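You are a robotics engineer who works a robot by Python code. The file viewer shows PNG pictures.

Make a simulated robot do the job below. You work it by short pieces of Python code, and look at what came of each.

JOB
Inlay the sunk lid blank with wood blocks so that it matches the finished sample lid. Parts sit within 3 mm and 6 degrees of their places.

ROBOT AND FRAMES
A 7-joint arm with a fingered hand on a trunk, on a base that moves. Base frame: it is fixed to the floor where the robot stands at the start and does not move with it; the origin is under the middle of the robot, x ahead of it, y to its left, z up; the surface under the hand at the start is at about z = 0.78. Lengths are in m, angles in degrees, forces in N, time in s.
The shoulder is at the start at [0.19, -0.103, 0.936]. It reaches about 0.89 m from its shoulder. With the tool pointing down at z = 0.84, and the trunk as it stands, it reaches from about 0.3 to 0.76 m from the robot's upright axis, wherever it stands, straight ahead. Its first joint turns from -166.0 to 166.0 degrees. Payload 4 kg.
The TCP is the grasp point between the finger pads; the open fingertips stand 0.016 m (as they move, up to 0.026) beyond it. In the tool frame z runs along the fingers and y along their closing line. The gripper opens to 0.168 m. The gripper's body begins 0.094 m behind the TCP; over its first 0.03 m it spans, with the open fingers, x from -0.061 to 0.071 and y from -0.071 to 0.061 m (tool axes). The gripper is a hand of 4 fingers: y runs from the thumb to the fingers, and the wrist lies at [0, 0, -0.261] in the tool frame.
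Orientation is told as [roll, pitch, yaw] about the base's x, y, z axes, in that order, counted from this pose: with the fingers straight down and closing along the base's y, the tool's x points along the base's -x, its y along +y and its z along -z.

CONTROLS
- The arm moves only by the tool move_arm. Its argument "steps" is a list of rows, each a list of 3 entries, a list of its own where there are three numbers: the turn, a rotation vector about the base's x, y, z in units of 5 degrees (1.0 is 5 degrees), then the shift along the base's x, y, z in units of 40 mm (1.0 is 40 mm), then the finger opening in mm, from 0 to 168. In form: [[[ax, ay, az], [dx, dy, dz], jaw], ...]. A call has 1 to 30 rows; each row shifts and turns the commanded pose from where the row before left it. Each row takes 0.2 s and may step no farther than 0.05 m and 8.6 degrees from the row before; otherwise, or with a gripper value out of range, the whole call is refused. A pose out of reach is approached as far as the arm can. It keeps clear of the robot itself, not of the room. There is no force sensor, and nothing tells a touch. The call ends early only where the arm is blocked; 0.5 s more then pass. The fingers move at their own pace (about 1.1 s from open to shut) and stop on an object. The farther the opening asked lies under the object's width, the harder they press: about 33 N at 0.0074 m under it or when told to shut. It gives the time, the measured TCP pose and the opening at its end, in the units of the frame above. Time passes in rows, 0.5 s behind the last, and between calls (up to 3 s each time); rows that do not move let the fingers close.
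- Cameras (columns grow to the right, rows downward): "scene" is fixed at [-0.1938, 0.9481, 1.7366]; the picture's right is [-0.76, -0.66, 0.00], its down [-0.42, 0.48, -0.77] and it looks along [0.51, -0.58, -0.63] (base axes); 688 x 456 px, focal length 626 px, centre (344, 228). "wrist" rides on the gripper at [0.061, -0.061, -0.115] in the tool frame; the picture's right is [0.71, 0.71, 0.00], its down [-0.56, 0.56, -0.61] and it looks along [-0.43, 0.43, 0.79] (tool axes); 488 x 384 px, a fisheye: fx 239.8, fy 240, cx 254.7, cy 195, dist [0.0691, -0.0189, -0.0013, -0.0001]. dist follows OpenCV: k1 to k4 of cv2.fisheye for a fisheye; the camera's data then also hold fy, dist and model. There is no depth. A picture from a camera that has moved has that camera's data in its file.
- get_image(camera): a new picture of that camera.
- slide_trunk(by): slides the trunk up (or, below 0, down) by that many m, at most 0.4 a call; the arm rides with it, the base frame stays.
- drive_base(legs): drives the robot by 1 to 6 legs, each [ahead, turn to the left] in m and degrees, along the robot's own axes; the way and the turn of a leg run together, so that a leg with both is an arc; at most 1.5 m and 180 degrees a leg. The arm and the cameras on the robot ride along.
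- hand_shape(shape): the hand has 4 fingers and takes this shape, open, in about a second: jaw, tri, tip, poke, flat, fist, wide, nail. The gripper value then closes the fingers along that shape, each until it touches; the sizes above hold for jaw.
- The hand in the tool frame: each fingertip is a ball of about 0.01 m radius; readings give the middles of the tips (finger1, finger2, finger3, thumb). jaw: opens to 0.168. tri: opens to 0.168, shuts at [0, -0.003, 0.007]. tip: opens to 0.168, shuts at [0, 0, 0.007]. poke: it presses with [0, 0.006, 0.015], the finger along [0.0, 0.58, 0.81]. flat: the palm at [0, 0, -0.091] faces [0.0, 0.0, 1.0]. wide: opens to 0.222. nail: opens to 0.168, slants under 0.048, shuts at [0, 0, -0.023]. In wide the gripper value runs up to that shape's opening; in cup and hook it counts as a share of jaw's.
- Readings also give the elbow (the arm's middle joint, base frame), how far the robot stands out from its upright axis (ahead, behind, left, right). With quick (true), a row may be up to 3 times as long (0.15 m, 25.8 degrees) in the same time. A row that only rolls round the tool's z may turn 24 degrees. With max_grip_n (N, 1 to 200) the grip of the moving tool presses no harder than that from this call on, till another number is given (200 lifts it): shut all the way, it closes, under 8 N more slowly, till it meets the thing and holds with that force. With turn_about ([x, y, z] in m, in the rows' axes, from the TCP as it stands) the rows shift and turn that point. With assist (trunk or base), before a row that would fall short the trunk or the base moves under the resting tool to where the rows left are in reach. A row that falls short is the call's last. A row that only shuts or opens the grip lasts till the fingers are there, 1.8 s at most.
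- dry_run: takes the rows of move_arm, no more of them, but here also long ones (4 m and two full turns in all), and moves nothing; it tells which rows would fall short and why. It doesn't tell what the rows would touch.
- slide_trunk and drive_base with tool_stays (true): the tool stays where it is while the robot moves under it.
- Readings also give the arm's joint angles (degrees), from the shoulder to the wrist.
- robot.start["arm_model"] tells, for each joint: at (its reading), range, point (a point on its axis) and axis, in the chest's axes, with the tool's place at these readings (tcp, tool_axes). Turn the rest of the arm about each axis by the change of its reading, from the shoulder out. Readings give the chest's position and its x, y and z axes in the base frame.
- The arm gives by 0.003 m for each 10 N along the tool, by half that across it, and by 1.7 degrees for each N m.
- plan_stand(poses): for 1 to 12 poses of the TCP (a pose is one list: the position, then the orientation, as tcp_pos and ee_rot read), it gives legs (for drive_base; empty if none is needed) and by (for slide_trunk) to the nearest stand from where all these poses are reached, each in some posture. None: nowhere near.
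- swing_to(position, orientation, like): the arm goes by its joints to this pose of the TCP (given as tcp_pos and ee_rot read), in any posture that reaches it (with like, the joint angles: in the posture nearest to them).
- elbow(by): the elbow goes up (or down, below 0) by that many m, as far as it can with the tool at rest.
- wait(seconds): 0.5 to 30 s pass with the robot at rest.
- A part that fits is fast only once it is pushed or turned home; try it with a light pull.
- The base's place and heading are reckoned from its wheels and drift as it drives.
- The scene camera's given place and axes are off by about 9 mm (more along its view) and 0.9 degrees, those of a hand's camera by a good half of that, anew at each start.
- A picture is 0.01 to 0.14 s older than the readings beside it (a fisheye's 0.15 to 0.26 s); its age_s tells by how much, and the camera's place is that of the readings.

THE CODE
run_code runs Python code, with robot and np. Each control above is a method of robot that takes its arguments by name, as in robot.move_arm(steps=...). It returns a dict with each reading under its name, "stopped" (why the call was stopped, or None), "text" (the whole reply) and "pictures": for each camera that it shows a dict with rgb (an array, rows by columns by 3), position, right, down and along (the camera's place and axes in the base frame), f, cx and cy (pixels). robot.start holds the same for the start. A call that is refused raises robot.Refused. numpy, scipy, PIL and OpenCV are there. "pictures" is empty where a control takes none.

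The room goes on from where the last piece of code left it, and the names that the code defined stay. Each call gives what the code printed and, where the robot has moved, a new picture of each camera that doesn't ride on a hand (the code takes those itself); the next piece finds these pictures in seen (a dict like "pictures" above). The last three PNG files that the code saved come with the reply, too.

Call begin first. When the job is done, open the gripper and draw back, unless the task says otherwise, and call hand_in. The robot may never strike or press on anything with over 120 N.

Request:
begin()

```text
The code runs in /workdir/runs/start0.
time_s: 0.0
tcp_pos: [0.3835, 0.0534, 1.0588]
ee_rot: [0.0, -0.1, 0.1]
gripper_width: 0.168
shape: jaw
fingertips: [[0.0926, 0.0005, 0.0067], [0.0003, 0.0935, 0.0062], [-0.0925, -0.0003, 0.0065], [-0.0001, -0.0937, 0.0072]]
joint angles: [38.4, -77.5, -15.9, 104.9, 0.0, 91.0, -50.9]
elbow: [0.1625, -0.128, 1.2787]
trunk travel left (down, up): [-0.5, 0.09]
robot x, y, heading: [-0.0038, -0.0018, -0.2]
stands out: [0.488, 0.255, 0.267, 0.267]
chest position: [0.0003, -0.0005, 1.0157]
chest axes: [[1.0, 0.0, 0.0], [0.0, 1.0, 0.0], [0.0, 0.0, 1.0]]
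at 0 s; pictures: scene
```

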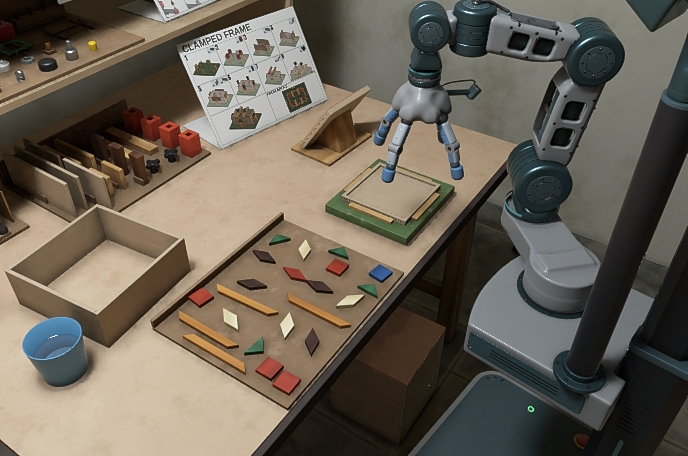

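```python
from PIL import Image
import cv2, json
print({k:v for k,v in robot.start.items() if k not in('pictures',)})
def save(p,name,scale=1,box=None):
    im=Image.fromarray(p['rgb'] if isinstance(p,dict) else p)
    if box: im=im.crop(box)
    if scale!=1: im=im.resize((int(im.width*scale),int(im.height*scale)),Image.BICUBIC)
    im.save(name)
s=robot.get_image(camera='scene'); w=robot.get_image(camera='wrist')
print(s.keys(), w['text'])
S0=s['pictures']['scene']; W0=w['pictures']['wrist']
print({k:v for k,v in W0.items() if k!='rgb'})
print({k:v for k,v in S0.items() if k!='rgb'})
save(S0,'a.png',4,(270,60,490,260)); save(W0,'b.png',2); save(S0,'c.png',4,(140,200,420,420))
```

```text
{'stopped': None, 'text': 'time_s: 0.0\ntcp_pos: [0.3835, 0.0534, 1.0588]\nee_rot: [0.0, -0.1, 0.1]\ngripper_width: 0.168\nshape: jaw\nfingertips: [[0.0926, 0.0005, 0.0067], [0.0003, 0.0935, 0.0062], [-0.0925, -0.0003, 0.0065], [-0.0001, -0.0937, 0.0072]]\njoint angles: [38.4, -77.5, -15.9, 104.9, 0.0, 91.0, -50.9]\nelbow: [0.1625, -0.128, 1.2787]\ntrunk travel left (down, up): [-0.5, 0.09]\nrobot x, y, heading: [-0.0038, -0.0018, -0.2]\nstands out: [0.488, 0.255, 0.267, 0.267]\nchest position: [0.0003, -0.0005, 1.0157]\nchest axes: [[1.0, 0.0, 0.0], [0.0, 1.0, 0.0], [0.0, 0.0, 1.0]]', 'time_s': 0.0, 'tcp_pos': [0.3835, 0.0534, 1.0588], 'ee_rot': [0.0, -0.1, 0.1], 'gripper_width': 0.168, 'shape': 'jaw', 'fingertips': [[0.0926, 0.0005, 0.0067], [0.0003, 0.0935, 0.0062], [-0.0925, -0.0003, 0.0065], [-0.0001, -0.0937, 0.0072]], 'joint angles': [38.4, -77.5, -15.9, 104.9, 0.0, 91.0, -50.9], 'elbow': [0.1625, -0.128, 1.2787], 'trunk travel left (down, up)': [-0.5, 0.09], 'robot x, y, heading': [-0.0038, -0.0018, -0.2], 'stands out': [0.488, 0.255, 0.267, 0.267], 'chest position': [0.0003, -0.0005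, 1.0157], 'chest axes': [[1.0, 0.0, 0.0], [0.0, 1.0, 0.0], [0.0, 0.0, 1.0]], 'arm_model': {'at': [38.41, -77.5, -15.87, 104.87, -0.02, 91.0, -50.89], 'range': [[-164.0, 164.0], [-135.0, 135.0], [-84.0, 118.0], [2.0, 147.0], [-84.0, 84.0], [-115.0, 115.0], [-172.0, 172.0]], 'point': [[0.06, 0.0, -0.1597], [0.1901, -0.1032, -0.0797], [0.1901, -0.1032, 0.0001], [0.1612, -0.1266, 0.2622], [0.3249, 0.0064, 0.3018], [0.383, 0.0536, 0.3031], [0.383, 0.0536, 0.2331]], 'axis': [[0.0, 0.0, -1.0], [0.0, 0.0, -1.0], [-0.6305, 0.7762, 0.0], [-0.6305, 0.7762, 0.0], [0.0135, 0.011, -0.9998], [-0.6308, 0.7759, 0.0], [0.0, 0.0, -1.0]], 'slides': [False, False, False, False, False, False, False], 'tcp': [0.383, 0.0536, 0.0423], 'tool_axes': [[-1.0, -0.0001, 0.0], [-0.0001, 1.0, 0.0], [0.0, 0.0, -1.0]]}}
dict_keys(['stopped', 'text', 'taken', 'pictures']) taken
{'position': array([ 0.3221, -0.0072,  1.1735]), 'right': array([-7.089e-01,  7.054e-01, -4.000e-04]), 'down': array([0.5556, 0.5587, 0.6158]), 'along': array([ 0.4346,  0.4362, -0.7879]), 'f': 239.8, 'cx': 254.7, 'cy': 195.0, 'fy': 240.0, 'dist': array([ 0.0691, -0.0189, -0.0013, -0.0001]), 'model': 'fisheye', 'age_s': 0.168}
{'position': array([-0.1938,  0.9481,  1.7366]), 'right': array([-0.7552, -0.6555,  0.    ]), 'down': array([-0.4156,  0.4787, -0.7734]), 'along': array([ 0.507 , -0.584 , -0.6339]), 'f': 626.4, 'cx': 344.0, 'cy': 228.0, 'age_s': 0.022}
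at 0 s; pictures: a.png, b.png, c.png
```

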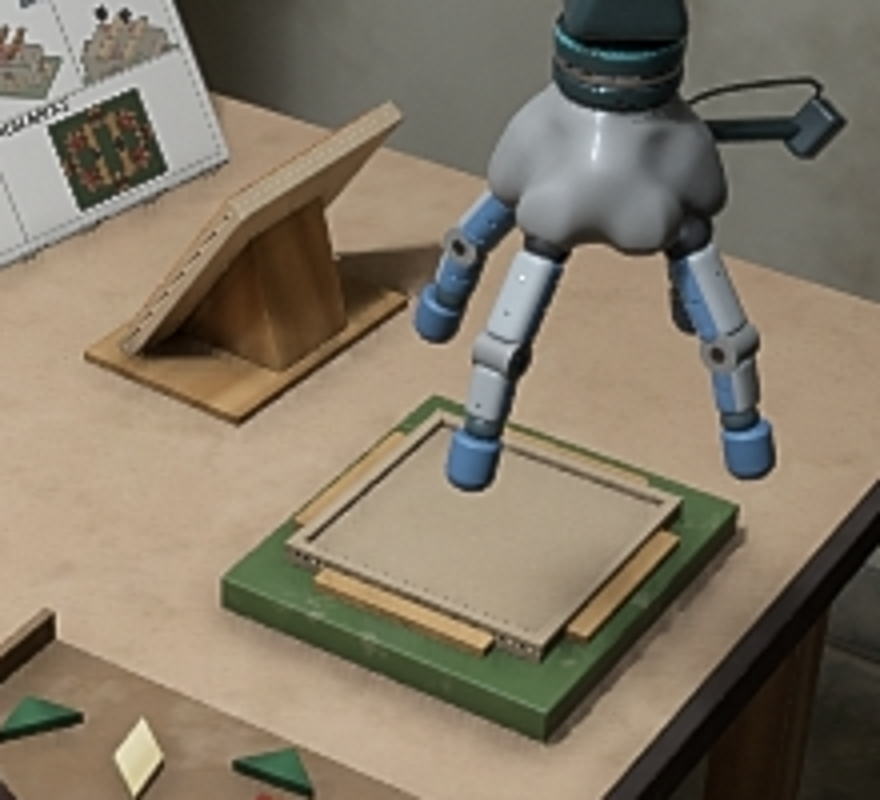

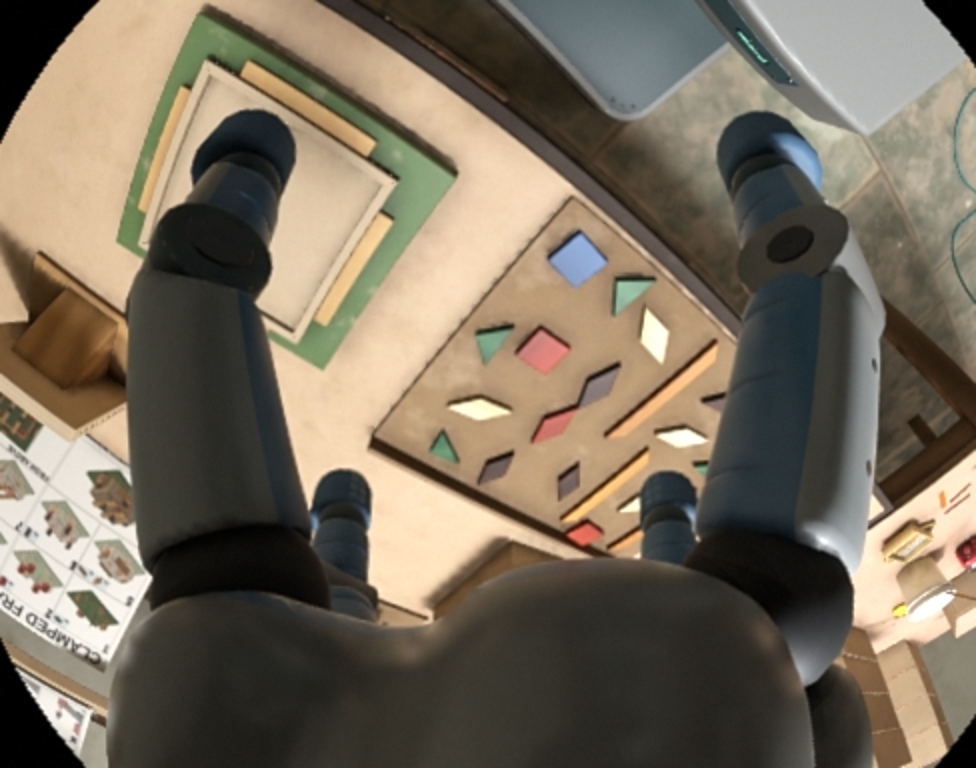

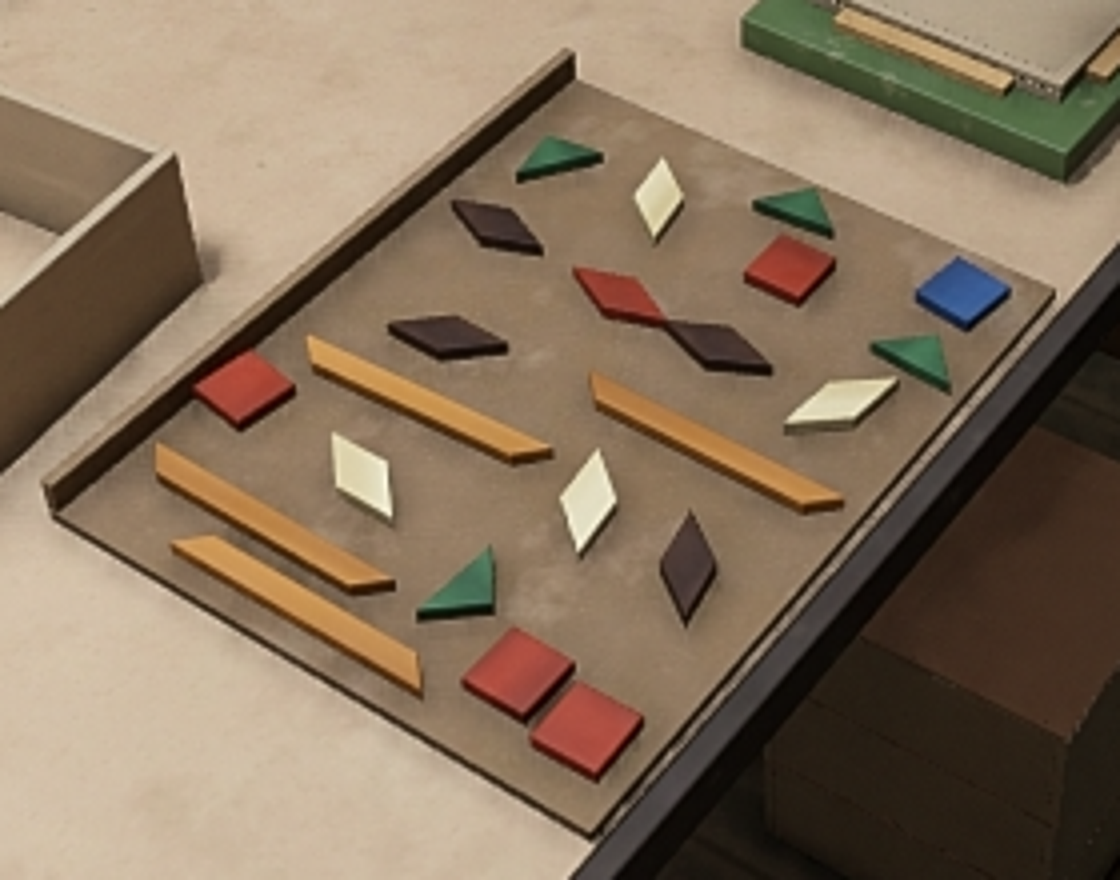

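```python
from scipy.spatial.transform import Rotation as Rot
np.set_printoptions(precision=4,suppress=True,linewidth=150)
def camR(p): return np.stack([p['right'],p['down'],p['along']],1)
def rays(p,uv):
    uv=np.atleast_2d(np.array(uv,float))
    if 'dist' in p:
        x=(uv[:,0]-p['cx'])/p['f']; y=(uv[:,1]-p['cy'])/p['fy']
        td=np.hypot(x,y); th=td.copy(); k=p['dist']
        for _ in range(12):
            f=th*(1+k[0]*th**2+k[1]*th**4+k[2]*th**6+k[3]*th**8)-td
            df=1+3*k[0]*th**2+5*k[1]*th**4+7*k[2]*th**6+9*k[3]*th**8
            th=th-f/df
        s=np.sin(th)/np.maximum(td,1e-9)
        d=np.stack([x*s,y*s,np.cos(th)],1)
    else:
        d=np.stack([(uv[:,0]-p['cx'])/p['f'],(uv[:,1]-p['cy'])/p['f'],np.ones(len(uv))],1)
        d/=np.linalg.norm(d,axis=1,keepdims=True)
    return d@camR(p).T
def hit(p,uv,z):
    d=rays(p,uv); o=np.array(p['position'])
    return o+d*((z-o[2])/d[:,2])[:,None]
def proj(p,P):
    P=np.atleast_2d(np.array(P,float)); c=(P-p['position'])@camR(p)
    if 'dist' in p:
        r=np.hypot(c[:,0],c[:,1]); th=np.arctan2(r,c[:,2]); k=p['dist']
        td=th*(1+k[0]*th**2+k[1]*th**4+k[2]*th**6+k[3]*th**8)
        s=td/np.maximum(r,1e-12)
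        return np.stack([p['cx']+p['f']*c[:,0]*s,p['cy']+p['fy']*c[:,1]*s],1)
    return np.stack([p['cx']+p['f']*c[:,0]/c[:,2],p['cy']+p['f']*c[:,1]/c[:,2]],1)
print('easel base',hit(S0,[(291,149),(329,165),(371,136)],0.78))
print('green',hit(S0,[(325,211),(406,245),(454,195)],0.78))
print('lid',hit(S0,[(341.5,196),(405,221),(440,185.5),(380,162)],0.805))
print('tray',hit(S0,[(153,329),(288,409),(404,273),(284,220)],0.78))
print('table edge',hit(S0,[(510,163),(270,455)],0.78))
print('poster',hit(S0,[(217,148),(327,100),(182,131)],0.78))
print('box',hit(S0,[(108,346),(190,270),(20,303)],0.78))
print('cup',hit(S0,[(66,370)],0.78))
print('easel low',hit(S0,[(302,148)],0.79))
for z in (0.86,0.88,0.9): print(hit(S0,[(328,111),(368,86)],z))
```

```text
easel base [[ 0.9179 -0.1022  0.78  ]
 [ 0.7813 -0.1123  0.78  ]
 [ 0.7907 -0.3068  0.78  ]]
green [[ 0.6509  0.0474  0.78  ]
 [ 0.4211  0.0193  0.78  ]
 [ 0.4453 -0.22    0.78  ]]
lid [[ 0.6388 -0.0014  0.805 ]
 [ 0.4589 -0.0251  0.805 ]
 [ 0.4783 -0.2006  0.805 ]
 [ 0.6619 -0.1854  0.805 ]]
tray [[0.6514 0.561  0.78  ]
 [0.3132 0.5162 0.78  ]
 [0.3679 0.0984 0.78  ]
 [0.7024 0.1397 0.78  ]]
table edge [[ 0.4109 -0.4469  0.78  ]
 [ 0.2725  0.5996  0.78  ]]
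poster [[ 1.0811  0.0324  0.78  ]
 [ 1.0373 -0.3868  0.78  ]
 [ 1.2327  0.039   0.78  ]]
box [[0.6814 0.6452 0.78  ]
 [0.7336 0.403  0.78  ]
 [0.9226 0.701  0.78  ]]
cup [[0.6904 0.7299 0.78  ]]
easel low [[ 0.8865 -0.1154  0.79  ]]
[[ 0.8878 -0.228   0.86  ]
 [ 0.9001 -0.4237  0.86  ]]
[[ 0.8631 -0.2012  0.88  ]
 [ 0.8752 -0.3924  0.88  ]]
[[ 0.8385 -0.1743  0.9   ]
 [ 0.8502 -0.3611  0.9   ]]
at 0 s; pictures: none, as the robot has not moved
```

```python
import pickle, time
R0=np.diag([-1.,1,-1])
def RR(rpy): return Rot.from_euler('xyz',rpy,degrees=True).as_matrix()@R0
def rpy_of(R): return Rot.from_matrix(R@R0).as_euler('xyz',degrees=True)
def Rz(a): return Rot.from_euler('z',a,degrees=True).as_matrix()
def Ry(a): return Rot.from_euler('y',a,degrees=True).as_matrix()
def Rx(a): return Rot.from_euler('x',a,degrees=True).as_matrix()
class St: pass
st=St(); st.r=robot.start; st.p=np.array(robot.start['tcp_pos']); st.R=RR(robot.start['ee_rot']); st.jaw=168
def upd(r):
    st.r=r
    return r
def meas(): return np.array(st.r['tcp_pos']),RR(st.r['ee_rot'])
def mkrows(p0,Ra,p1,Rb,jaw,step=0.04,astep=8,rv=None):
    d=np.array(p1)-p0
    if rv is None: rv=Rot.from_matrix(Rb@Ra.T).as_rotvec(degrees=True)
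    n=int(max(1,np.ceil(np.linalg.norm(d)/step-1e-9),np.ceil(np.linalg.norm(rv)/astep-1e-9)))
    return [[list(map(float,rv/n/5)),list(map(float,d/n/0.04)),float(jaw)] for _ in range(n)]
def brief(r): print('t',r['time_s'],'tcp',r['tcp_pos'],'rot',r['ee_rot'],'w',r['gripper_width'],'j',r['joint angles'],'stop',r['stopped'])
p0,Ra=meas()
def dry(seq):
    rows=[];p,R=meas()
    for (q,Q) in seq:
        rows+=mkrows(p,R,q,Q,st.jaw,step=1,astep=45); p,R=np.array(q),Q
    r=robot.dry_run(steps=rows); print(r['text'])
for a in (30,45):
  for P in ([0.85,-0.2,1.08],[0.9,-0.2,1.08]):
    print(a,P)
    dry([([0.55,-0.1,1.08],RR([0,0,-110])),([0.6,-0.2,1.08],RR([0,0,-225])),(P,Ry(-a)@RR([0,0,-225]))])
```

```text
30 [0.85, -0.2, 1.08]
would fall short: row 7 (row 7: the arm can't take that pose from this posture; short by 0.151 m and 18.0 degrees; no clear posture reaches the last pose from here; it does with the base 0.1 m ahead and 0.0 to the left; it does with the tool turned by [0.0, -15.0, 0.0] degrees about the base axes; with assist the robot looks for a place from which the rows are in reach)
fingertips at the last pose, as now bent (base frame): [[0.91, -0.265, 1.106], [0.796, -0.265, 1.041], [0.796, -0.134, 1.041], [0.91, -0.134, 1.106]]
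30 [0.9, -0.2, 1.08]
would fall short: row 7 (row 7: the arm can't take that pose from this posture; short by 0.221 m and 22.0 degrees; no clear posture reaches the last pose from here; it does with the base 0.2 m ahead and 0.0 to the left; it does with the tool turned by [0.0, -30.0, 0.0] degrees about the base axes; with assist the robot looks for a place from which the rows are in reach)
fingertips at the last pose, as now bent (base frame): [[0.96, -0.265, 1.106], [0.846, -0.265, 1.041], [0.846, -0.134, 1.041], [0.96, -0.134, 1.106]]
45 [0.85, -0.2, 1.08]
would fall short: row 7 (row 7: joint 4 at its end (1 is at the shoulder); short by 0.092 m and 16.0 degrees; another posture of the arm reaches the last pose; with assist the robot looks for a place from which the rows are in reach)
fingertips at the last pose, as now bent (base frame): [[0.901, -0.265, 1.121], [0.808, -0.265, 1.028], [0.808, -0.134, 1.028], [0.901, -0.134, 1.121]]
45 [0.9, -0.2, 1.08]
would fall short: row 7 (row 7: the arm can't take that pose from this posture; short by 0.162 m and 24.0 degrees; no clear posture reaches the last pose from here; it does with the base 0.1 m ahead and 0.0 to the left; it does with the tool turned by [0.0, -15.0, 0.0] degrees about the base axes; with assist the robot looks for a place from which the rows are in reach)
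fingertips at the last pose, as now bent (base frame): [[0.951, -0.265, 1.121], [0.858, -0.265, 1.028], [0.858, -0.134, 1.028], [0.951, -0.134, 1.121]]
at 0 s; pictures: scene
```

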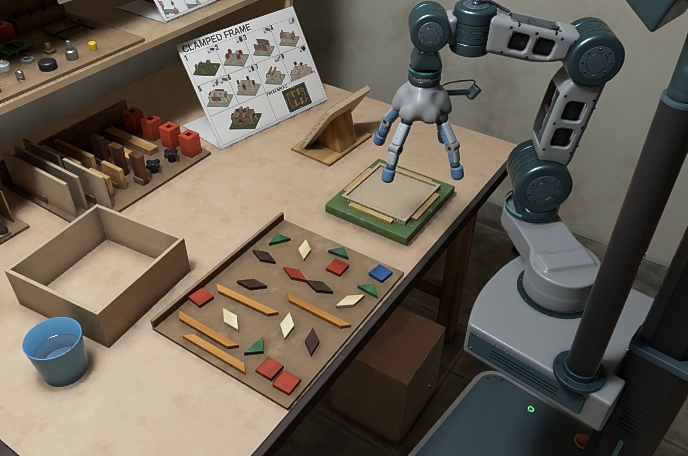

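```python
AM=robot.start['arm_model']
def FK(q,chest=None):
    T=np.eye(4)
    pts=[]
    for i in range(7):
        a=np.array(AM['axis'][i]); a=a/np.linalg.norm(a); pt=np.array(AM['point'][i])
        pts.append(T[:3,:3]@pt+T[:3,3])
        Rm=Rot.from_rotvec(a*np.radians(q[i]-AM['at'][i])).as_matrix()
        Ti=np.eye(4); Ti[:3,:3]=Rm; Ti[:3,3]=pt-Rm@pt
        T=T@Ti
    c=np.array(st.r['chest position']) if chest is None else np.array(chest)
    return T[:3,:3]@np.array(AM['tcp'])+T[:3,3]+c, T[:3,:3]@np.array(AM['tool_axes']).T, np.array(pts)+c
from scipy.optimize import least_squares
def IK(p,R,q0=None,chest=None):
    q0=np.array(st.r['joint angles'] if q0 is None else q0,float)
    rg=np.array(AM['range'])
    def f(q):
        a,B,_=FK(q,chest)
        return np.r_[(a-p)*1000,Rot.from_matrix(B@R.T).as_rotvec(degrees=True)*5,(q-q0)*0.002]
    s=least_squares(f,np.clip(q0,rg[:,0]+.1,rg[:,1]-.1),bounds=(rg[:,0],rg[:,1]))
    return s.x,np.linalg.norm(s.fun[:3]),np.linalg.norm(s.fun[3:6])/5
def run(rows,**kw):
    r=None
    for i in range(0,len(rows),30):
        r=upd(robot.move_arm(steps=rows[i:i+30],**kw))
        if r['stopped']:
            print('STOPPED',r['stopped']); st.p,st.R=meas(); break
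    return r
def go(p=None,R=None,jaw=None,step=0.04,astep=8,yawpath=None,**kw):
    p=st.p if p is None else np.array(p,float); R=st.R if R is None else R; jaw=st.jaw if jaw is None else jaw
    rows=mkrows(st.p,st.R,p,R,jaw,step,astep,rv=None if yawpath is None else np.array([0,0,yawpath]))
    st.p,st.R,st.jaw=p.copy(),R.copy(),jaw
    return run(rows,**kw)
VIEWS=[]
def snap(tag='',waitt=0):
    if waitt: upd(robot.wait(seconds=waitt))
    g=robot.get_image(camera='wrist'); p=dict(g['pictures']['wrist'])
    p['tcp']=np.array(st.r['tcp_pos']); p['rot']=np.array(st.r['ee_rot']); p['tag']=tag; p['tips']=st.r['fingertips']; p['cmd']=(st.p.copy(),st.R.copy()); p['q']=st.r['joint angles']
    VIEWS.append(p); return p
st.p=np.array([0.3835,0.0534,1.0588]); st.R=RR([0,0,0])
r=go([0.55,-0.1,1.0],RR([0,0,-45])); brief(r)
v=snap('lid0',0.5); save(v,'a.png',2)
print({k:x for k,x in v.items() if k!='rgb'})
for dz in (0,0.09):
  ch=np.array(st.r['chest position'])+[0,0,dz]
  for a in (30,45,60,75):
    for P in ([0.85,-0.2,1.08],[0.9,-0.2,1.08],[0.93,-0.2,1.1]):
        R=Ry(-a)@RR([0,0,-225]); q,e,ea=IK(np.array(P),R,[10,0,40,40,0,60,120],ch)
        print(dz,a,P,np.round(q),round(e,1),round(ea,1),'cam',P+R@[0.061,-0.061,-0.115])
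```

```text
t 1.9 tcp [0.5491, -0.1005, 1.0003] rot [-0.1, 0.0, -45.1] w 0.168 j [44.7, -47.2, 10.6, 87.8, 0.0, 81.6, -42.5] stop None
{'position': array([ 0.4642, -0.1011,  1.1163]), 'right': array([-0.0003,  1.    , -0.0012]), 'down': array([0.7885, 0.001 , 0.6151]), 'along': array([ 0.6151, -0.0007, -0.7885]), 'f': 239.8, 'cx': 254.7, 'cy': 195.0, 'fy': 240.0, 'dist': array([ 0.0691, -0.0189, -0.0013, -0.0001]), 'model': 'fisheye', 'age_s': 0.191, 'tcp': array([ 0.5505, -0.0999,  1.0006]), 'rot': array([ -0.1,  -0.1, -45.1]), 'tag': 'lid0', 'tips': [[0.0926, 0.0005, 0.0067], [0.0003, 0.0935, 0.0062], [-0.0925, -0.0003, 0.0065], [-0.0001, -0.0937, 0.0072]], 'cmd': (array([ 0.55, -0.1 ,  1.  ]), array([[-0.7071,  0.7071,  0.    ],
       [ 0.7071,  0.7071,  0.    ],
       [ 0.    ,  0.    , -1.    ]])), 'q': [44.7, -47.4, 10.6, 87.8, 0.6, 81.5, -42.9]}
0 30 [0.85, -0.2, 1.08] [ 22.  -5.  50.  22. -21.  73. 141.] 26.4 5.9 cam [ 0.8672 -0.2     1.2227]
0 30 [0.9, -0.2, 1.08] [ 18.  -3.  54.  18. -15.  69. 136.] 48.3 9.5 cam [ 0.9172 -0.2     1.2227]
0 30 [0.93, -0.2, 1.1] [ 17.  -2.  55.  17. -12.  67. 135.] 67.7 12.6 cam [ 0.9472 -0.2     1.2427]
0 45 [0.85, -0.2, 1.08] [ 22.  -1.  41.  42. -24.  52. 139.] 0.0 0.0 cam [ 0.8297 -0.2     1.2223]
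0 45 [0.9, -0.2, 1.08] [ 21.  -2.  55.  19. -23.  58. 142.] 15.5 3.0 cam [ 0.8797 -0.2     1.2223]
0 45 [0.93, -0.2, 1.1] [ 19.  -2.  56.  17. -19.  56. 139.] 34.4 6.3 cam [ 0.9097 -0.2     1.2423]
0 60 [0.85, -0.2, 1.08] [ 19.   4.  26.  76. -21.  19. 130.] 0.0 0.0 cam [ 0.7935 -0.2     1.2122]
0 60 [0.9, -0.2, 1.08] [ 19.   2.  40.  55. -20.  26. 133.] 0.0 0.0 cam [ 0.8435 -0.2     1.2122]
0 60 [0.93, -0.2, 1.1] [ 20.  -1.  58.  17. -23.  43. 141.] 2.2 0.4 cam [ 0.8735 -0.2     1.2322]
0 75 [0.85, -0.2, 1.08] [ 18.   7.  24.  92. -25.  -9. 124.] 0.0 0.0 cam [ 0.7612 -0.2     1.1931]
0 75 [0.9, -0.2, 1.08] [ 17.   6.  34.  76. -22.  -4. 127.] 0.0 0.0 cam [ 0.8112 -0.2     1.1931]
0 75 [0.93, -0.2, 1.1] [ 17.   4.  41.  61. -20.   4. 131.] 0.0 0.0 cam [ 0.8412 -0.2     1.2131]
0.09 30 [0.85, -0.2, 1.08] [ 21.  -2.  58.  22. -24.  68. 142.] 7.1 1.5 cam [ 0.8672 -0.2     1.2227]
0.09 30 [0.9, -0.2, 1.08] [ 18.  -1.  62.  18. -16.  65. 136.] 29.8 5.7 cam [ 0.9172 -0.2     1.2227]
0.09 30 [0.93, -0.2, 1.1] [ 17.  -1.  62.  17. -13.  63. 134.] 48.7 8.9 cam [ 0.9472 -0.2     1.2427]
0.09 45 [0.85, -0.2, 1.08] [ 17.   4.  37.  66. -18.  33. 129.] 0.0 0.0 cam [ 0.8297 -0.2     1.2223]
0.09 45 [0.9, -0.2, 1.08] [ 19.   0.  56.  33. -19.  46. 135.] 0.0 0.0 cam [ 0.8797 -0.2     1.2223]
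0.09 45 [0.93, -0.2, 1.1] [ 18.  -1.  64.  17. -19.  51. 138.] 15.6 2.7 cam [ 0.9097 -0.2     1.2423]
0.09 60 [0.85, -0.2, 1.08] [ 17.   8.  31.  87. -21.   4. 124.] 0.0 0.0 cam [ 0.7935 -0.2     1.2122]
0.09 60 [0.9, -0.2, 1.08] [ 16.   5.  42.  69. -19.  10. 127.] 0.0 0.0 cam [ 0.8435 -0.2     1.2122]
0.09 60 [0.93, -0.2, 1.1] [ 17.   3.  50.  51. -18.  20. 131.] 0.0 0.0 cam [ 0.8735 -0.2     1.2322]
0.09 75 [0.85, -0.2, 1.08] [ 17.  10.  34.  98. -28. -22. 116.] 0.0 0.0 cam [ 0.7612 -0.2     1.1931]
0.09 75 [0.9, -0.2, 1.08] [ 15.   9.  42.  82. -24. -17. 121.] 0.0 0.0 cam [ 0.8112 -0.2     1.1931]
0.09 75 [0.93, -0.2, 1.1] [ 15.   7.  46.  70. -22. -10. 125.] 0.0 0.0 cam [ 0.8412 -0.2     1.2131]
at 2 s; pictures: scene, a.png
```

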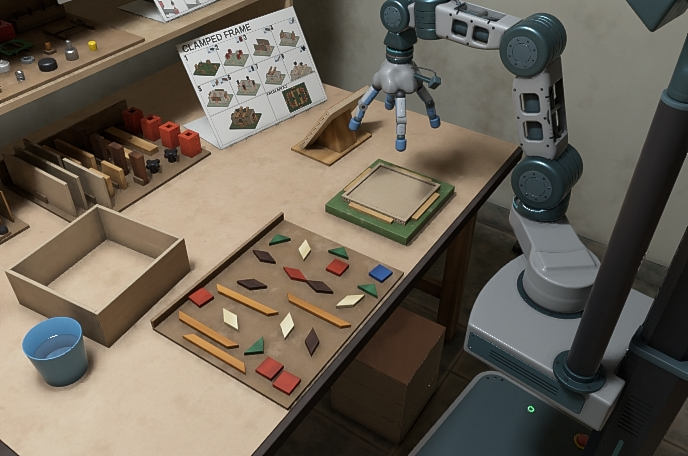

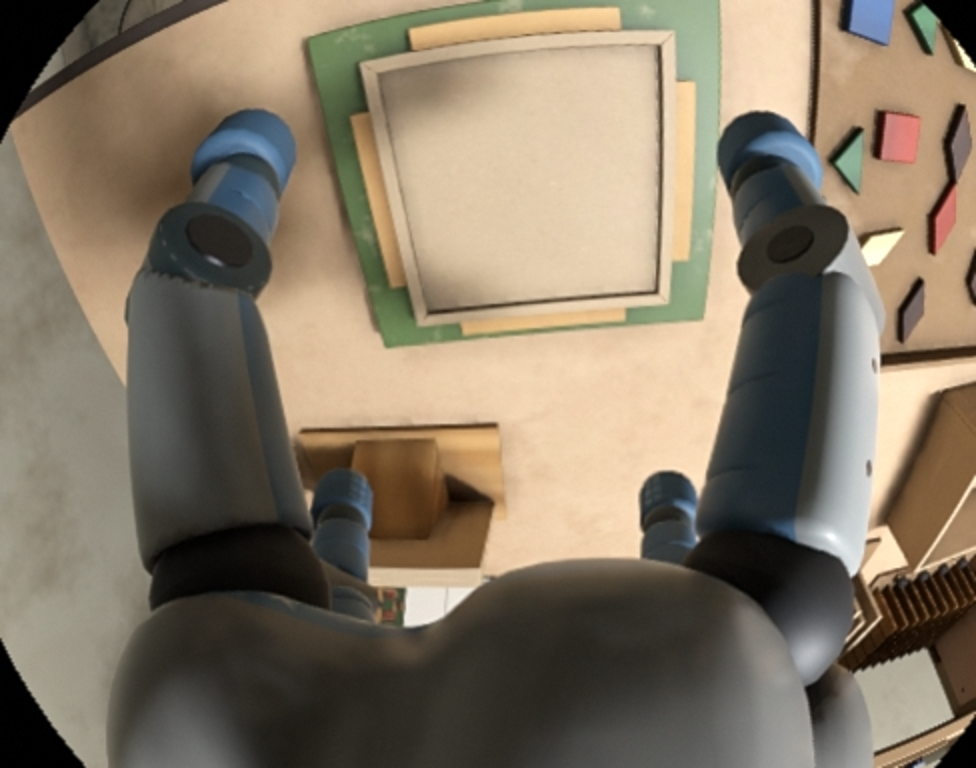

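```python
r=upd(robot.slide_trunk(by=0.085)); brief(r); print(r['chest position'])
st.p=st.p+[0,0,0.085]
r=go([0.6,-0.2,1.10],RR([0,0,-225]),yawpath=-180); brief(r)
v=snap('lid1',0.5)
Rv=Ry(-45)@RR([0,0,-225])
print(robot.dry_run(steps=mkrows(st.p,st.R,[0.88,-0.21,1.09],Rv,168))['text'])
save(v,'a.png',2)
```

```text
t 4.0 tcp [0.5498, -0.1012, 1.0846] rot [-0.1, -0.1, -45.1] w 0.168 j [46.3, -49.4, 11.3, 86.9, 0.8, 81.7, -42.7] stop None
[0.0006, 0.0006, 1.1009]
t 9.1 tcp [0.6011, -0.2009, 1.102] rot [0.0, 0.1, 134.6] w 0.168 j [28.4, -12.1, 20.4, 71.3, 3.2, 88.2, 115.8] stop None
every row is in reach
fingertips at the last pose, as now bent (base frame): [[0.932, -0.275, 1.132], [0.839, -0.275, 1.039], [0.839, -0.143, 1.039], [0.932, -0.144, 1.132]]
at 10 s; pictures: scene, a.png
```

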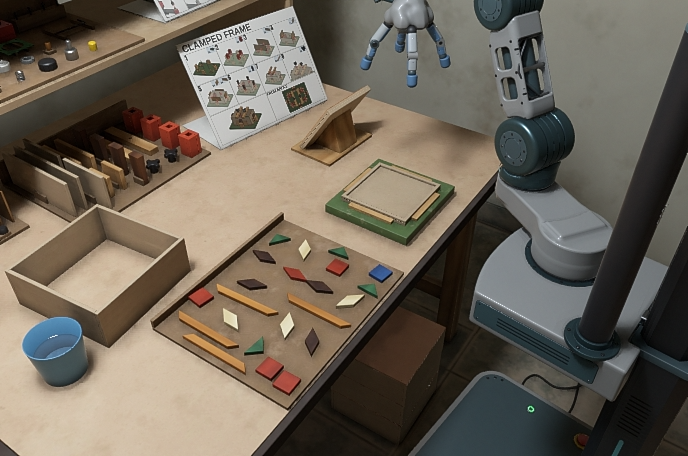

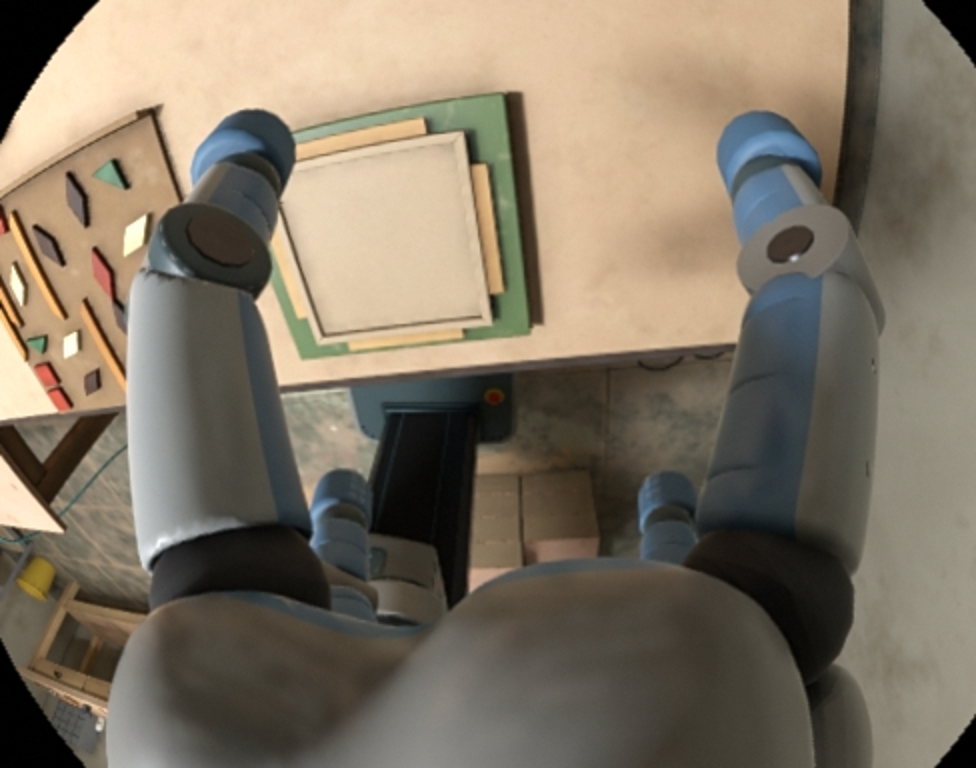

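```python
r=go([0.88,-0.21,1.09],Rv); brief(r)
v=snap('sample0',0.5)
save(v,'a.png',2)
```

```text
t 11.9 tcp [0.8811, -0.2103, 1.0904] rot [-35.2, 29.7, 125.3] w 0.168 j [25.1, -6.4, 49.1, 42.3, -18.5, 43.9, 134.6] stop None
at 12 s; pictures: scene, a.png
```

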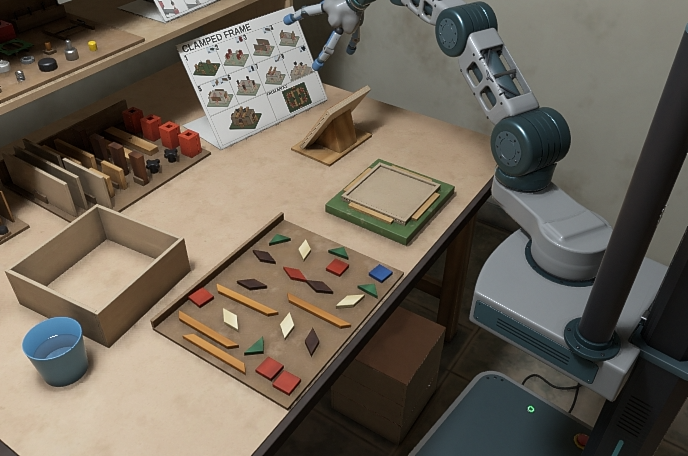

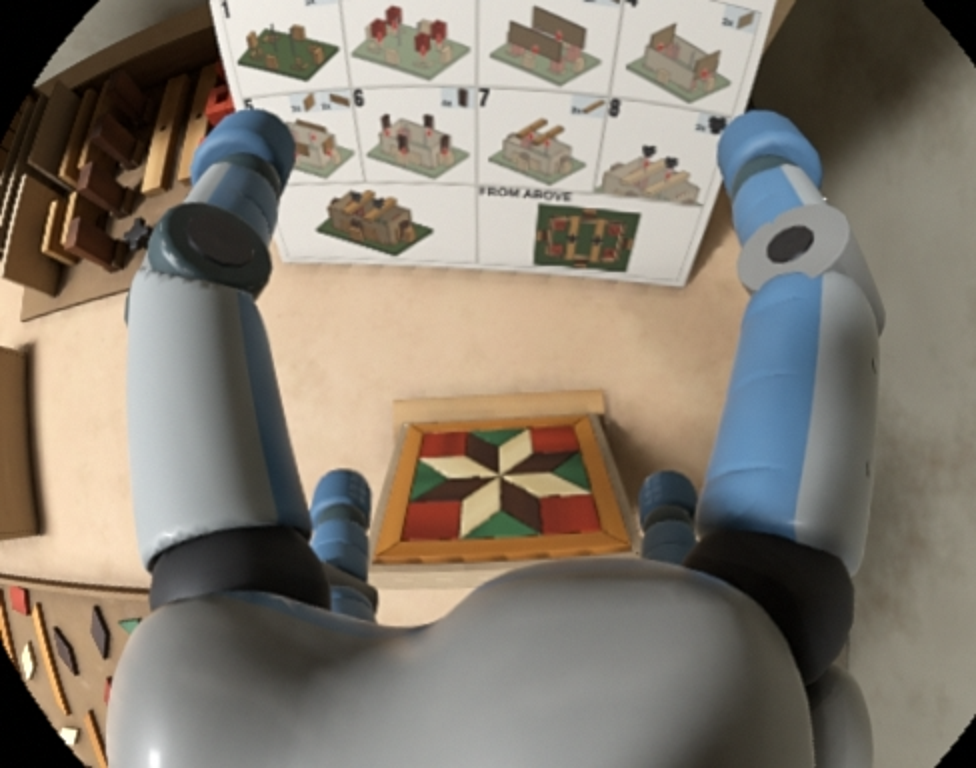

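```python
save(v,'a.png',6,(170,185,330,300))
Rv2=Ry(-38)@RR([0,0,-225])
print(robot.dry_run(steps=mkrows(st.p,st.R,[0.89,-0.22,1.04],Rv2,168))['text'])
Rv3=Ry(-35)@RR([0,0,-225])
print(robot.dry_run(steps=mkrows(st.p,st.R,[0.885,-0.22,1.02],Rv3,168))['text'])
# easel geometry by triangulation scene+wrist
def tri(obs):
    A=np.zeros((3,3));b=np.zeros(3)
    for p,uv in obs:
        d=rays(p,uv)[0]; M=np.eye(3)-np.outer(d,d); A+=M; b+=M@p['position']
    X=np.linalg.solve(A,b)
    return X,[np.round(proj(p,X)[0]-uv,1) for p,uv in obs]
print(tri([(S0,(328,110.5)),(v,(184,283))]))
print(tri([(S0,(367,86)),(v,(320,278))]))
print(tri([(S0,(300.5,147)),(v,(200,211))]))
```

```text
would fall short: row 2 (row 2: the arm can't take that pose from this posture; short by 0.017 m and 2.0 degrees; no clear posture reaches the last pose from here; it does with the base 0.1 m ahead and 0.0 to the left; it does with the tool turned by [8.0, -11.0, 7.0] degrees about the base axes; with assist the robot looks for a place from which the rows are in reach)
fingertips at the last pose, as now bent (base frame): [[0.946, -0.285, 1.076], [0.843, -0.285, 0.994], [0.843, -0.153, 0.995], [0.946, -0.154, 1.076]]
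would fall short: row 2 (row 2: the arm can't take that pose from this posture; short by 0.026 m and 4.0 degrees; no clear posture reaches the last pose from here; it does with the base 0.1 m ahead and 0.0 to the left; it does with the tool turned by [9.0, -11.0, 6.0] degrees about the base axes; with assist the robot looks for a place from which the rows are in reach)
fingertips at the last pose, as now bent (base frame): [[0.943, -0.285, 1.053], [0.835, -0.285, 0.977], [0.836, -0.153, 0.977], [0.943, -0.154, 1.053]]
(array([ 0.7876, -0.1205,  0.9421]), [array([ 0.3, -0. ]), array([-0.6, -0.6])])
(array([ 0.795 , -0.2881,  0.9459]), [array([ 0.1, -0.1]), array([-0.4, -0.2])])
(array([ 0.8848, -0.1077,  0.7976]), [array([-0.1, -0. ]), array([0. , 0.1])])
at 12 s; pictures: scene, a.png
```

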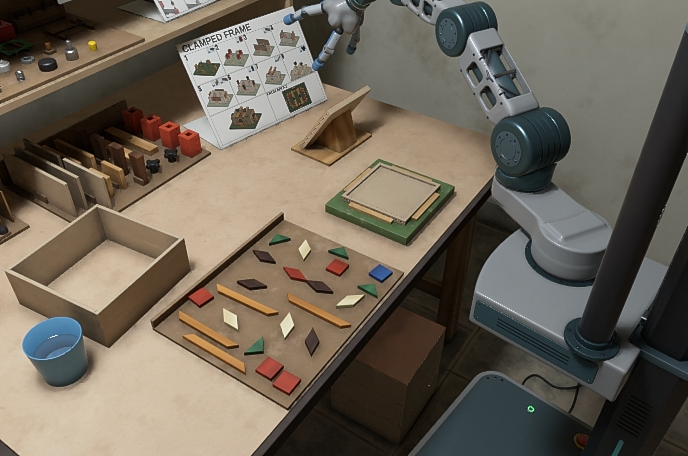

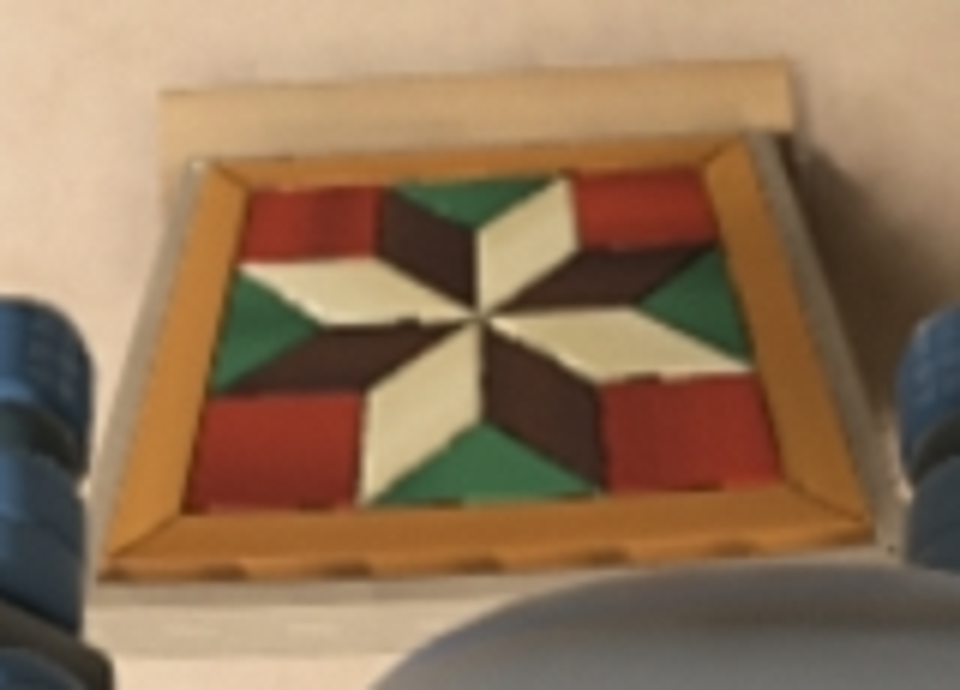

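```python
Rv2=Ry(-42)@RR([0,0,-225])
print(robot.dry_run(steps=mkrows(st.p,st.R,[0.885,-0.205,1.04],Rv2,168))['text'])
r=go([0.885,-0.205,1.04],Rv2,step=0.02); brief(r)
v2=snap('sample1',0.5)
save(v2,'a.png',2); save(v2,'b.png',6,(160,170,340,300))
```

```text
every row is in reach
fingertips at the last pose, as now bent (base frame): [[0.939, -0.27, 1.079], [0.841, -0.27, 0.991], [0.841, -0.138, 0.991], [0.939, -0.139, 1.079]]
t 13.5 tcp [0.884, -0.2046, 1.0411] rot [-32.7, 28.3, 126.6] w 0.168 j [23.9, -6.3, 52.7, 44.0, -15.8, 41.3, 132.3] stop None
at 14 s; pictures: scene, a.png, b.png
```

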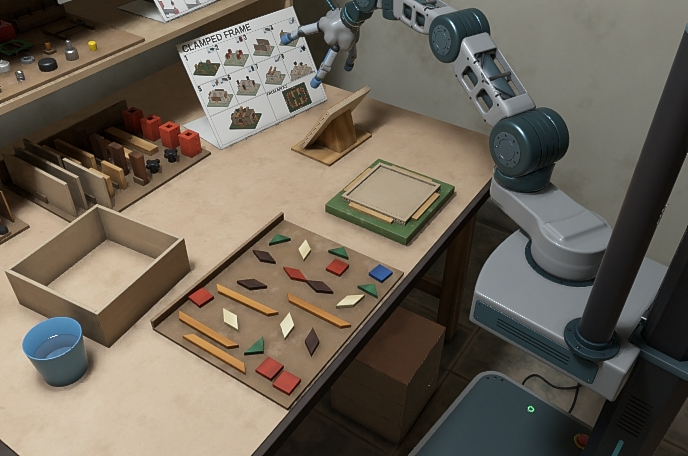

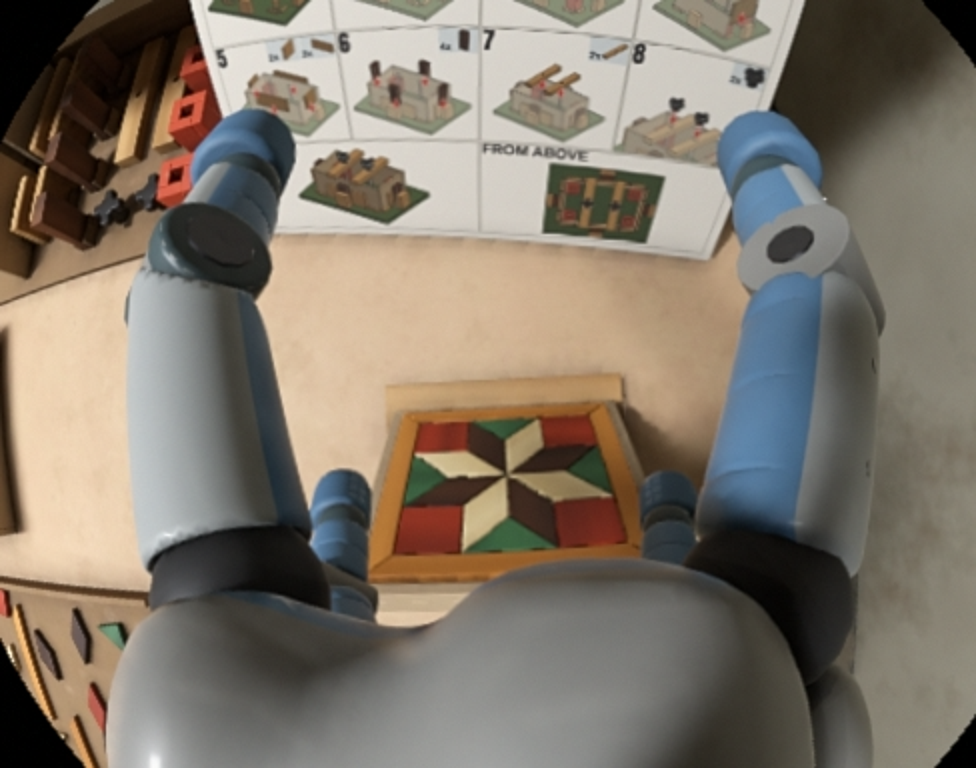

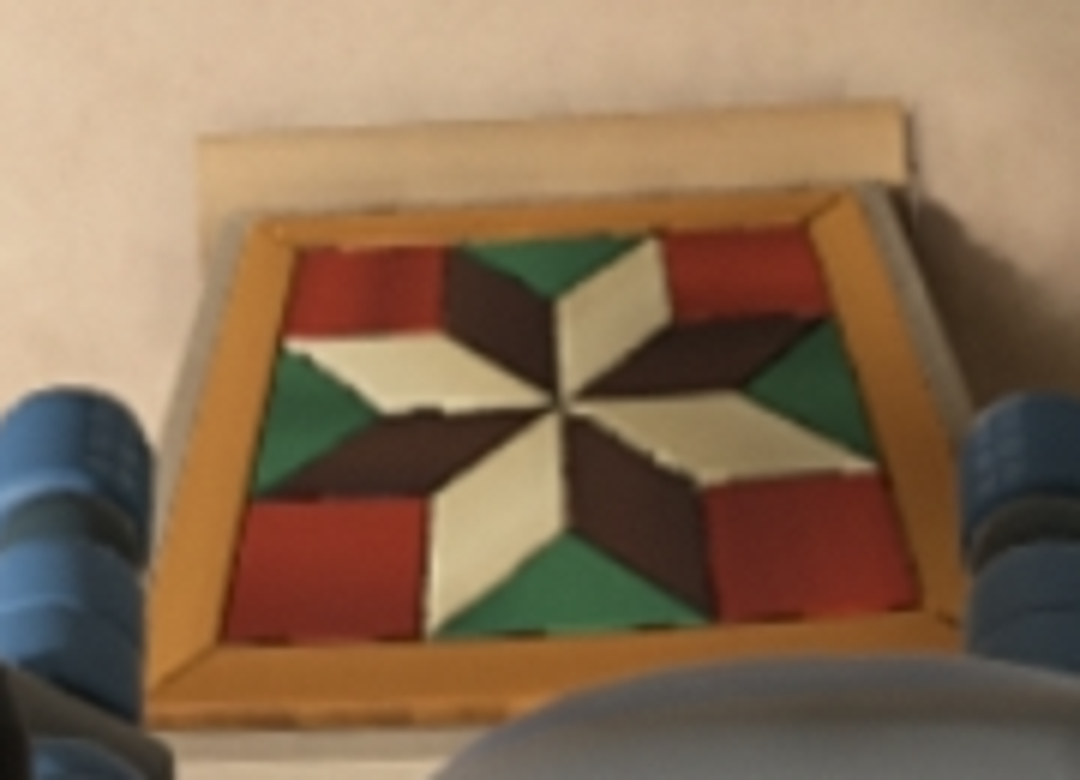

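```python
r=go([0.88,-0.21,1.09],Rv); 
r=go([0.6,-0.2,1.10],RR([0,0,-225])); brief(r)
r=go([0.55,0.0,1.05],RR([0,0,-45]),yawpath=180); brief(r)
r=go([0.55,0.30,1.0],RR([0,0,-45])); brief(r)
v=snap('tray0',0.5); save(v,'a.png',2)
print(st.r['text'])
pcs={'sq_far':(201,297),'strip_far':(207,330),'strip2':(214,353),'sq1':(270,368),'sq2':(286,381),'tri_far':(279,240),'dark':(264,256),'tri_n':(368,290)}
for k,uv in pcs.items():
    P=hit(S0,[uv],0.79)[0]; print(k,P,np.hypot(*P[:2]))
```

```text
t 17.2 tcp [0.6003, -0.1977, 1.1007] rot [0.0, 0.0, 134.8] w 0.168 j [26.9, -9.5, 19.9, 71.8, -0.1, 88.1, 117.8] stop None
t 22.3 tcp [0.5498, 0.0015, 1.0497] rot [0.0, 0.0, -44.9] w 0.168 j [34.1, -49.1, 9.6, 96.2, 0.2, 74.3, -30.3] stop None
t 24.3 tcp [0.5504, 0.2998, 0.9997] rot [-0.1, 0.0, -45.4] w 0.168 j [3.6, -47.5, 30.8, 75.7, 0.1, 73.6, -1.0] stop None
time_s: 24.8
tcp_pos: [0.5499, 0.2999, 0.9985]
ee_rot: [0.0, 0.0, -45.3]
gripper_width: 0.168
shape: jaw
fingertips: [[0.0926, 0.0005, 0.0067], [0.0003, 0.0935, 0.0062], [-0.0925, -0.0003, 0.0065], [-0.0001, -0.0937, 0.0072]]
joint angles: [3.8, -47.6, 30.7, 76.0, 0.0, 73.3, -0.9]
elbow: [0.346, 0.1041, 1.3071]
trunk travel left (down, up): [-0.585, 0.005]
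robot x, y, heading: [-0.0038, -0.0018, -0.2]
stands out: [0.631, 0.255, 0.382, 0.267]
chest position: [0.0007, -0.0006, 1.1023]
chest axes: [[1.0, -0.0001, -0.0001], [0.0001, 1.0, -0.0002], [0.0001, 0.0002, 1.0]]
sq_far [0.6403 0.4457 0.79  ] 0.7801608822558997
strip_far [0.5593 0.4963 0.79  ] 0.7477112569865585
strip2 [0.5037 0.5249 0.79  ] 0.7274432051239711
sq1 [0.3968 0.4793 0.79  ] 0.6221949710398229
sq2 [0.3531 0.4806 0.79  ] 0.5963751827569462
tri_far [0.6487 0.2086 0.79  ] 0.6814441972084951
dark [0.6344 0.27   0.79  ] 0.6894697039789267
tri_n [0.3884 0.1996 0.79  ] 0.43667533785879437
at 25 s; pictures: scene, a.png
```

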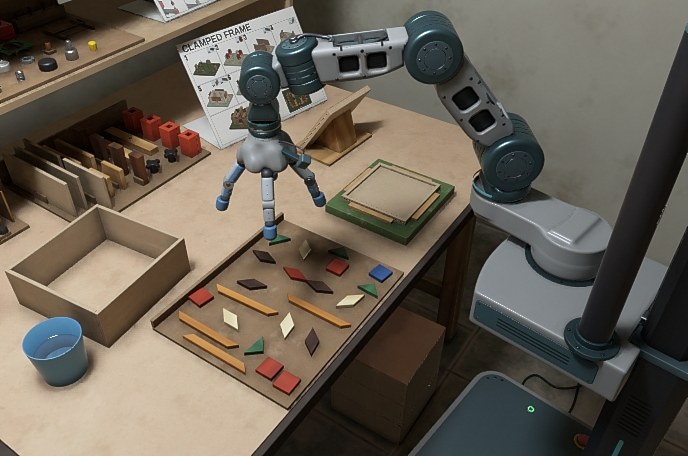

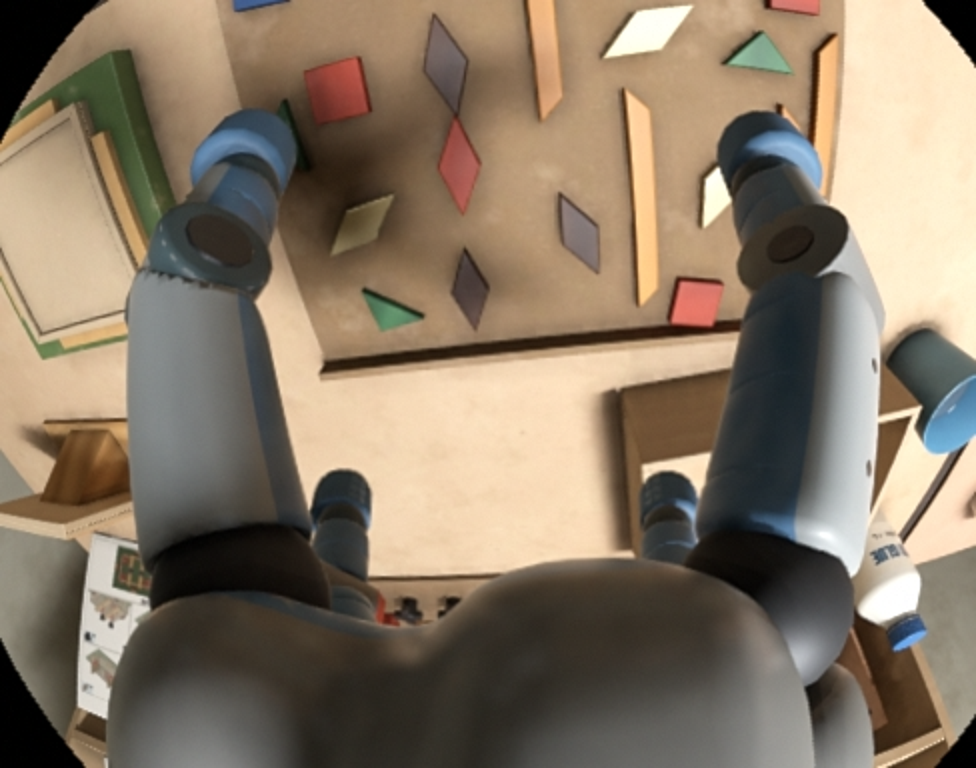

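```python
S1=seen['scene']
save(S0,'a.png',3,(400,220,688,456)); save(S1,'b.png',3,(400,220,688,456))
def tri_shift(a,b,dz):
    p2=dict(S1); p2['position']=S1['position']-np.array([0,0,dz])
    return tri([(S0,a),(p2,b)])
print(tri_shift((466,346),(471,315),0.0866))
print(hit(S0,[(484,372),(478,376)],0.25),hit(S0,[(484,372)],0.3))
l1=[x for x in VIEWS if x['tag']=='lid1'][0]
print('floor boxes',hit(l1,[(236,237),(296,235),(299,270)],0.25),hit(l1,[(236,237),(296,235)],0.0))
print('base',hit(l1,[(180,215),(255,220),(255,190)],0.25))
print('table edge',hit(l1,[(142,195),(250,184),(365,174)],0.78))
print(robot.plan_stand(poses=[[0.64,0.446,0.8,0,0,-45],[0.64,0.446,0.92,0,0,-45],[0.56,0.5,0.9,0,0,-45],[0.65,-0.19,0.92,0,0,-45],[0.36,0.2,0.8,0,0,-45]])['text'])
for dz in (0,-0.085,-0.15):
  for z in (0.79,0.88):
    print(dz,z,IK(np.array([0.64,0.446,z]),RR([0,0,-45]),chest=np.array(st.r['chest position'])+[0,0,dz]))
```

```text
(array([0.1015, 0.2979, 0.9149]), [array([-0.8,  2.2]), array([ 0.8, -2.3])])
[[ 0.2507 -0.1883  0.25  ]
 [ 0.2563 -0.1644  0.25  ]] [[ 0.2357 -0.15    0.3   ]]
floor boxes [[-0.3752 -0.0885  0.25  ]
 [-0.3617 -0.446   0.25  ]
 [-0.7289 -0.5113  0.25  ]] [[-0.6499 -0.0596  0.    ]
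 [-0.633  -0.5094  0.    ]]
base [[-0.1995  0.2184  0.25  ]
 [-0.2353 -0.202   0.25  ]
 [-0.0281 -0.2024  0.25  ]]
table edge [[ 0.351   0.0749  0.78  ]
 [ 0.3806 -0.1902  0.78  ]
 [ 0.4092 -0.4529  0.78  ]]
legs: [[0.0, 45.0], [0.1061, 0.0], [0.0, -45.0]]
by: -0.1
0 0.79 (array([-37.6415,   0.0142,  87.4868,  14.9419,   0.0021,  76.1453,  -7.3693]), np.float64(7.885924057966237), np.float64(1.4259827688068294))
0 0.88 (array([-37.6421,   0.0168,  78.2837,  14.9423,  -0.0091,  85.4501,  -7.3599]), np.float64(7.278259643669047), np.float64(1.32381815279579))
-0.085 0.79 (array([-37.642 ,   0.0164,  78.7945,  14.942 ,  -0.0072,  84.9713,  -7.3616]), np.float64(7.102250712818504), np.float64(1.2922485917342912))
-0.085 0.88 (array([-37.6416,   0.0168,  69.6709,  14.9404,  -0.0205,  92.8693,  -7.3489]), np.float64(14.051309740350383), np.float64(2.519383055326846))
-0.15 0.79 (array([-37.6415,   0.0176,  72.1856,  14.9432,  -0.0258,  90.8308,  -7.3446]), np.float64(11.315870292882012), np.float64(2.0403894051639226))
-0.15 0.88 (array([-37.6435,   0.0177,  63.2375,  14.9423,  -0.011 ,  97.5819,  -7.3575]), np.float64(24.068557382161572), np.float64(4.238276666057437))
at 25 s; pictures: scene, a.png, b.png
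```

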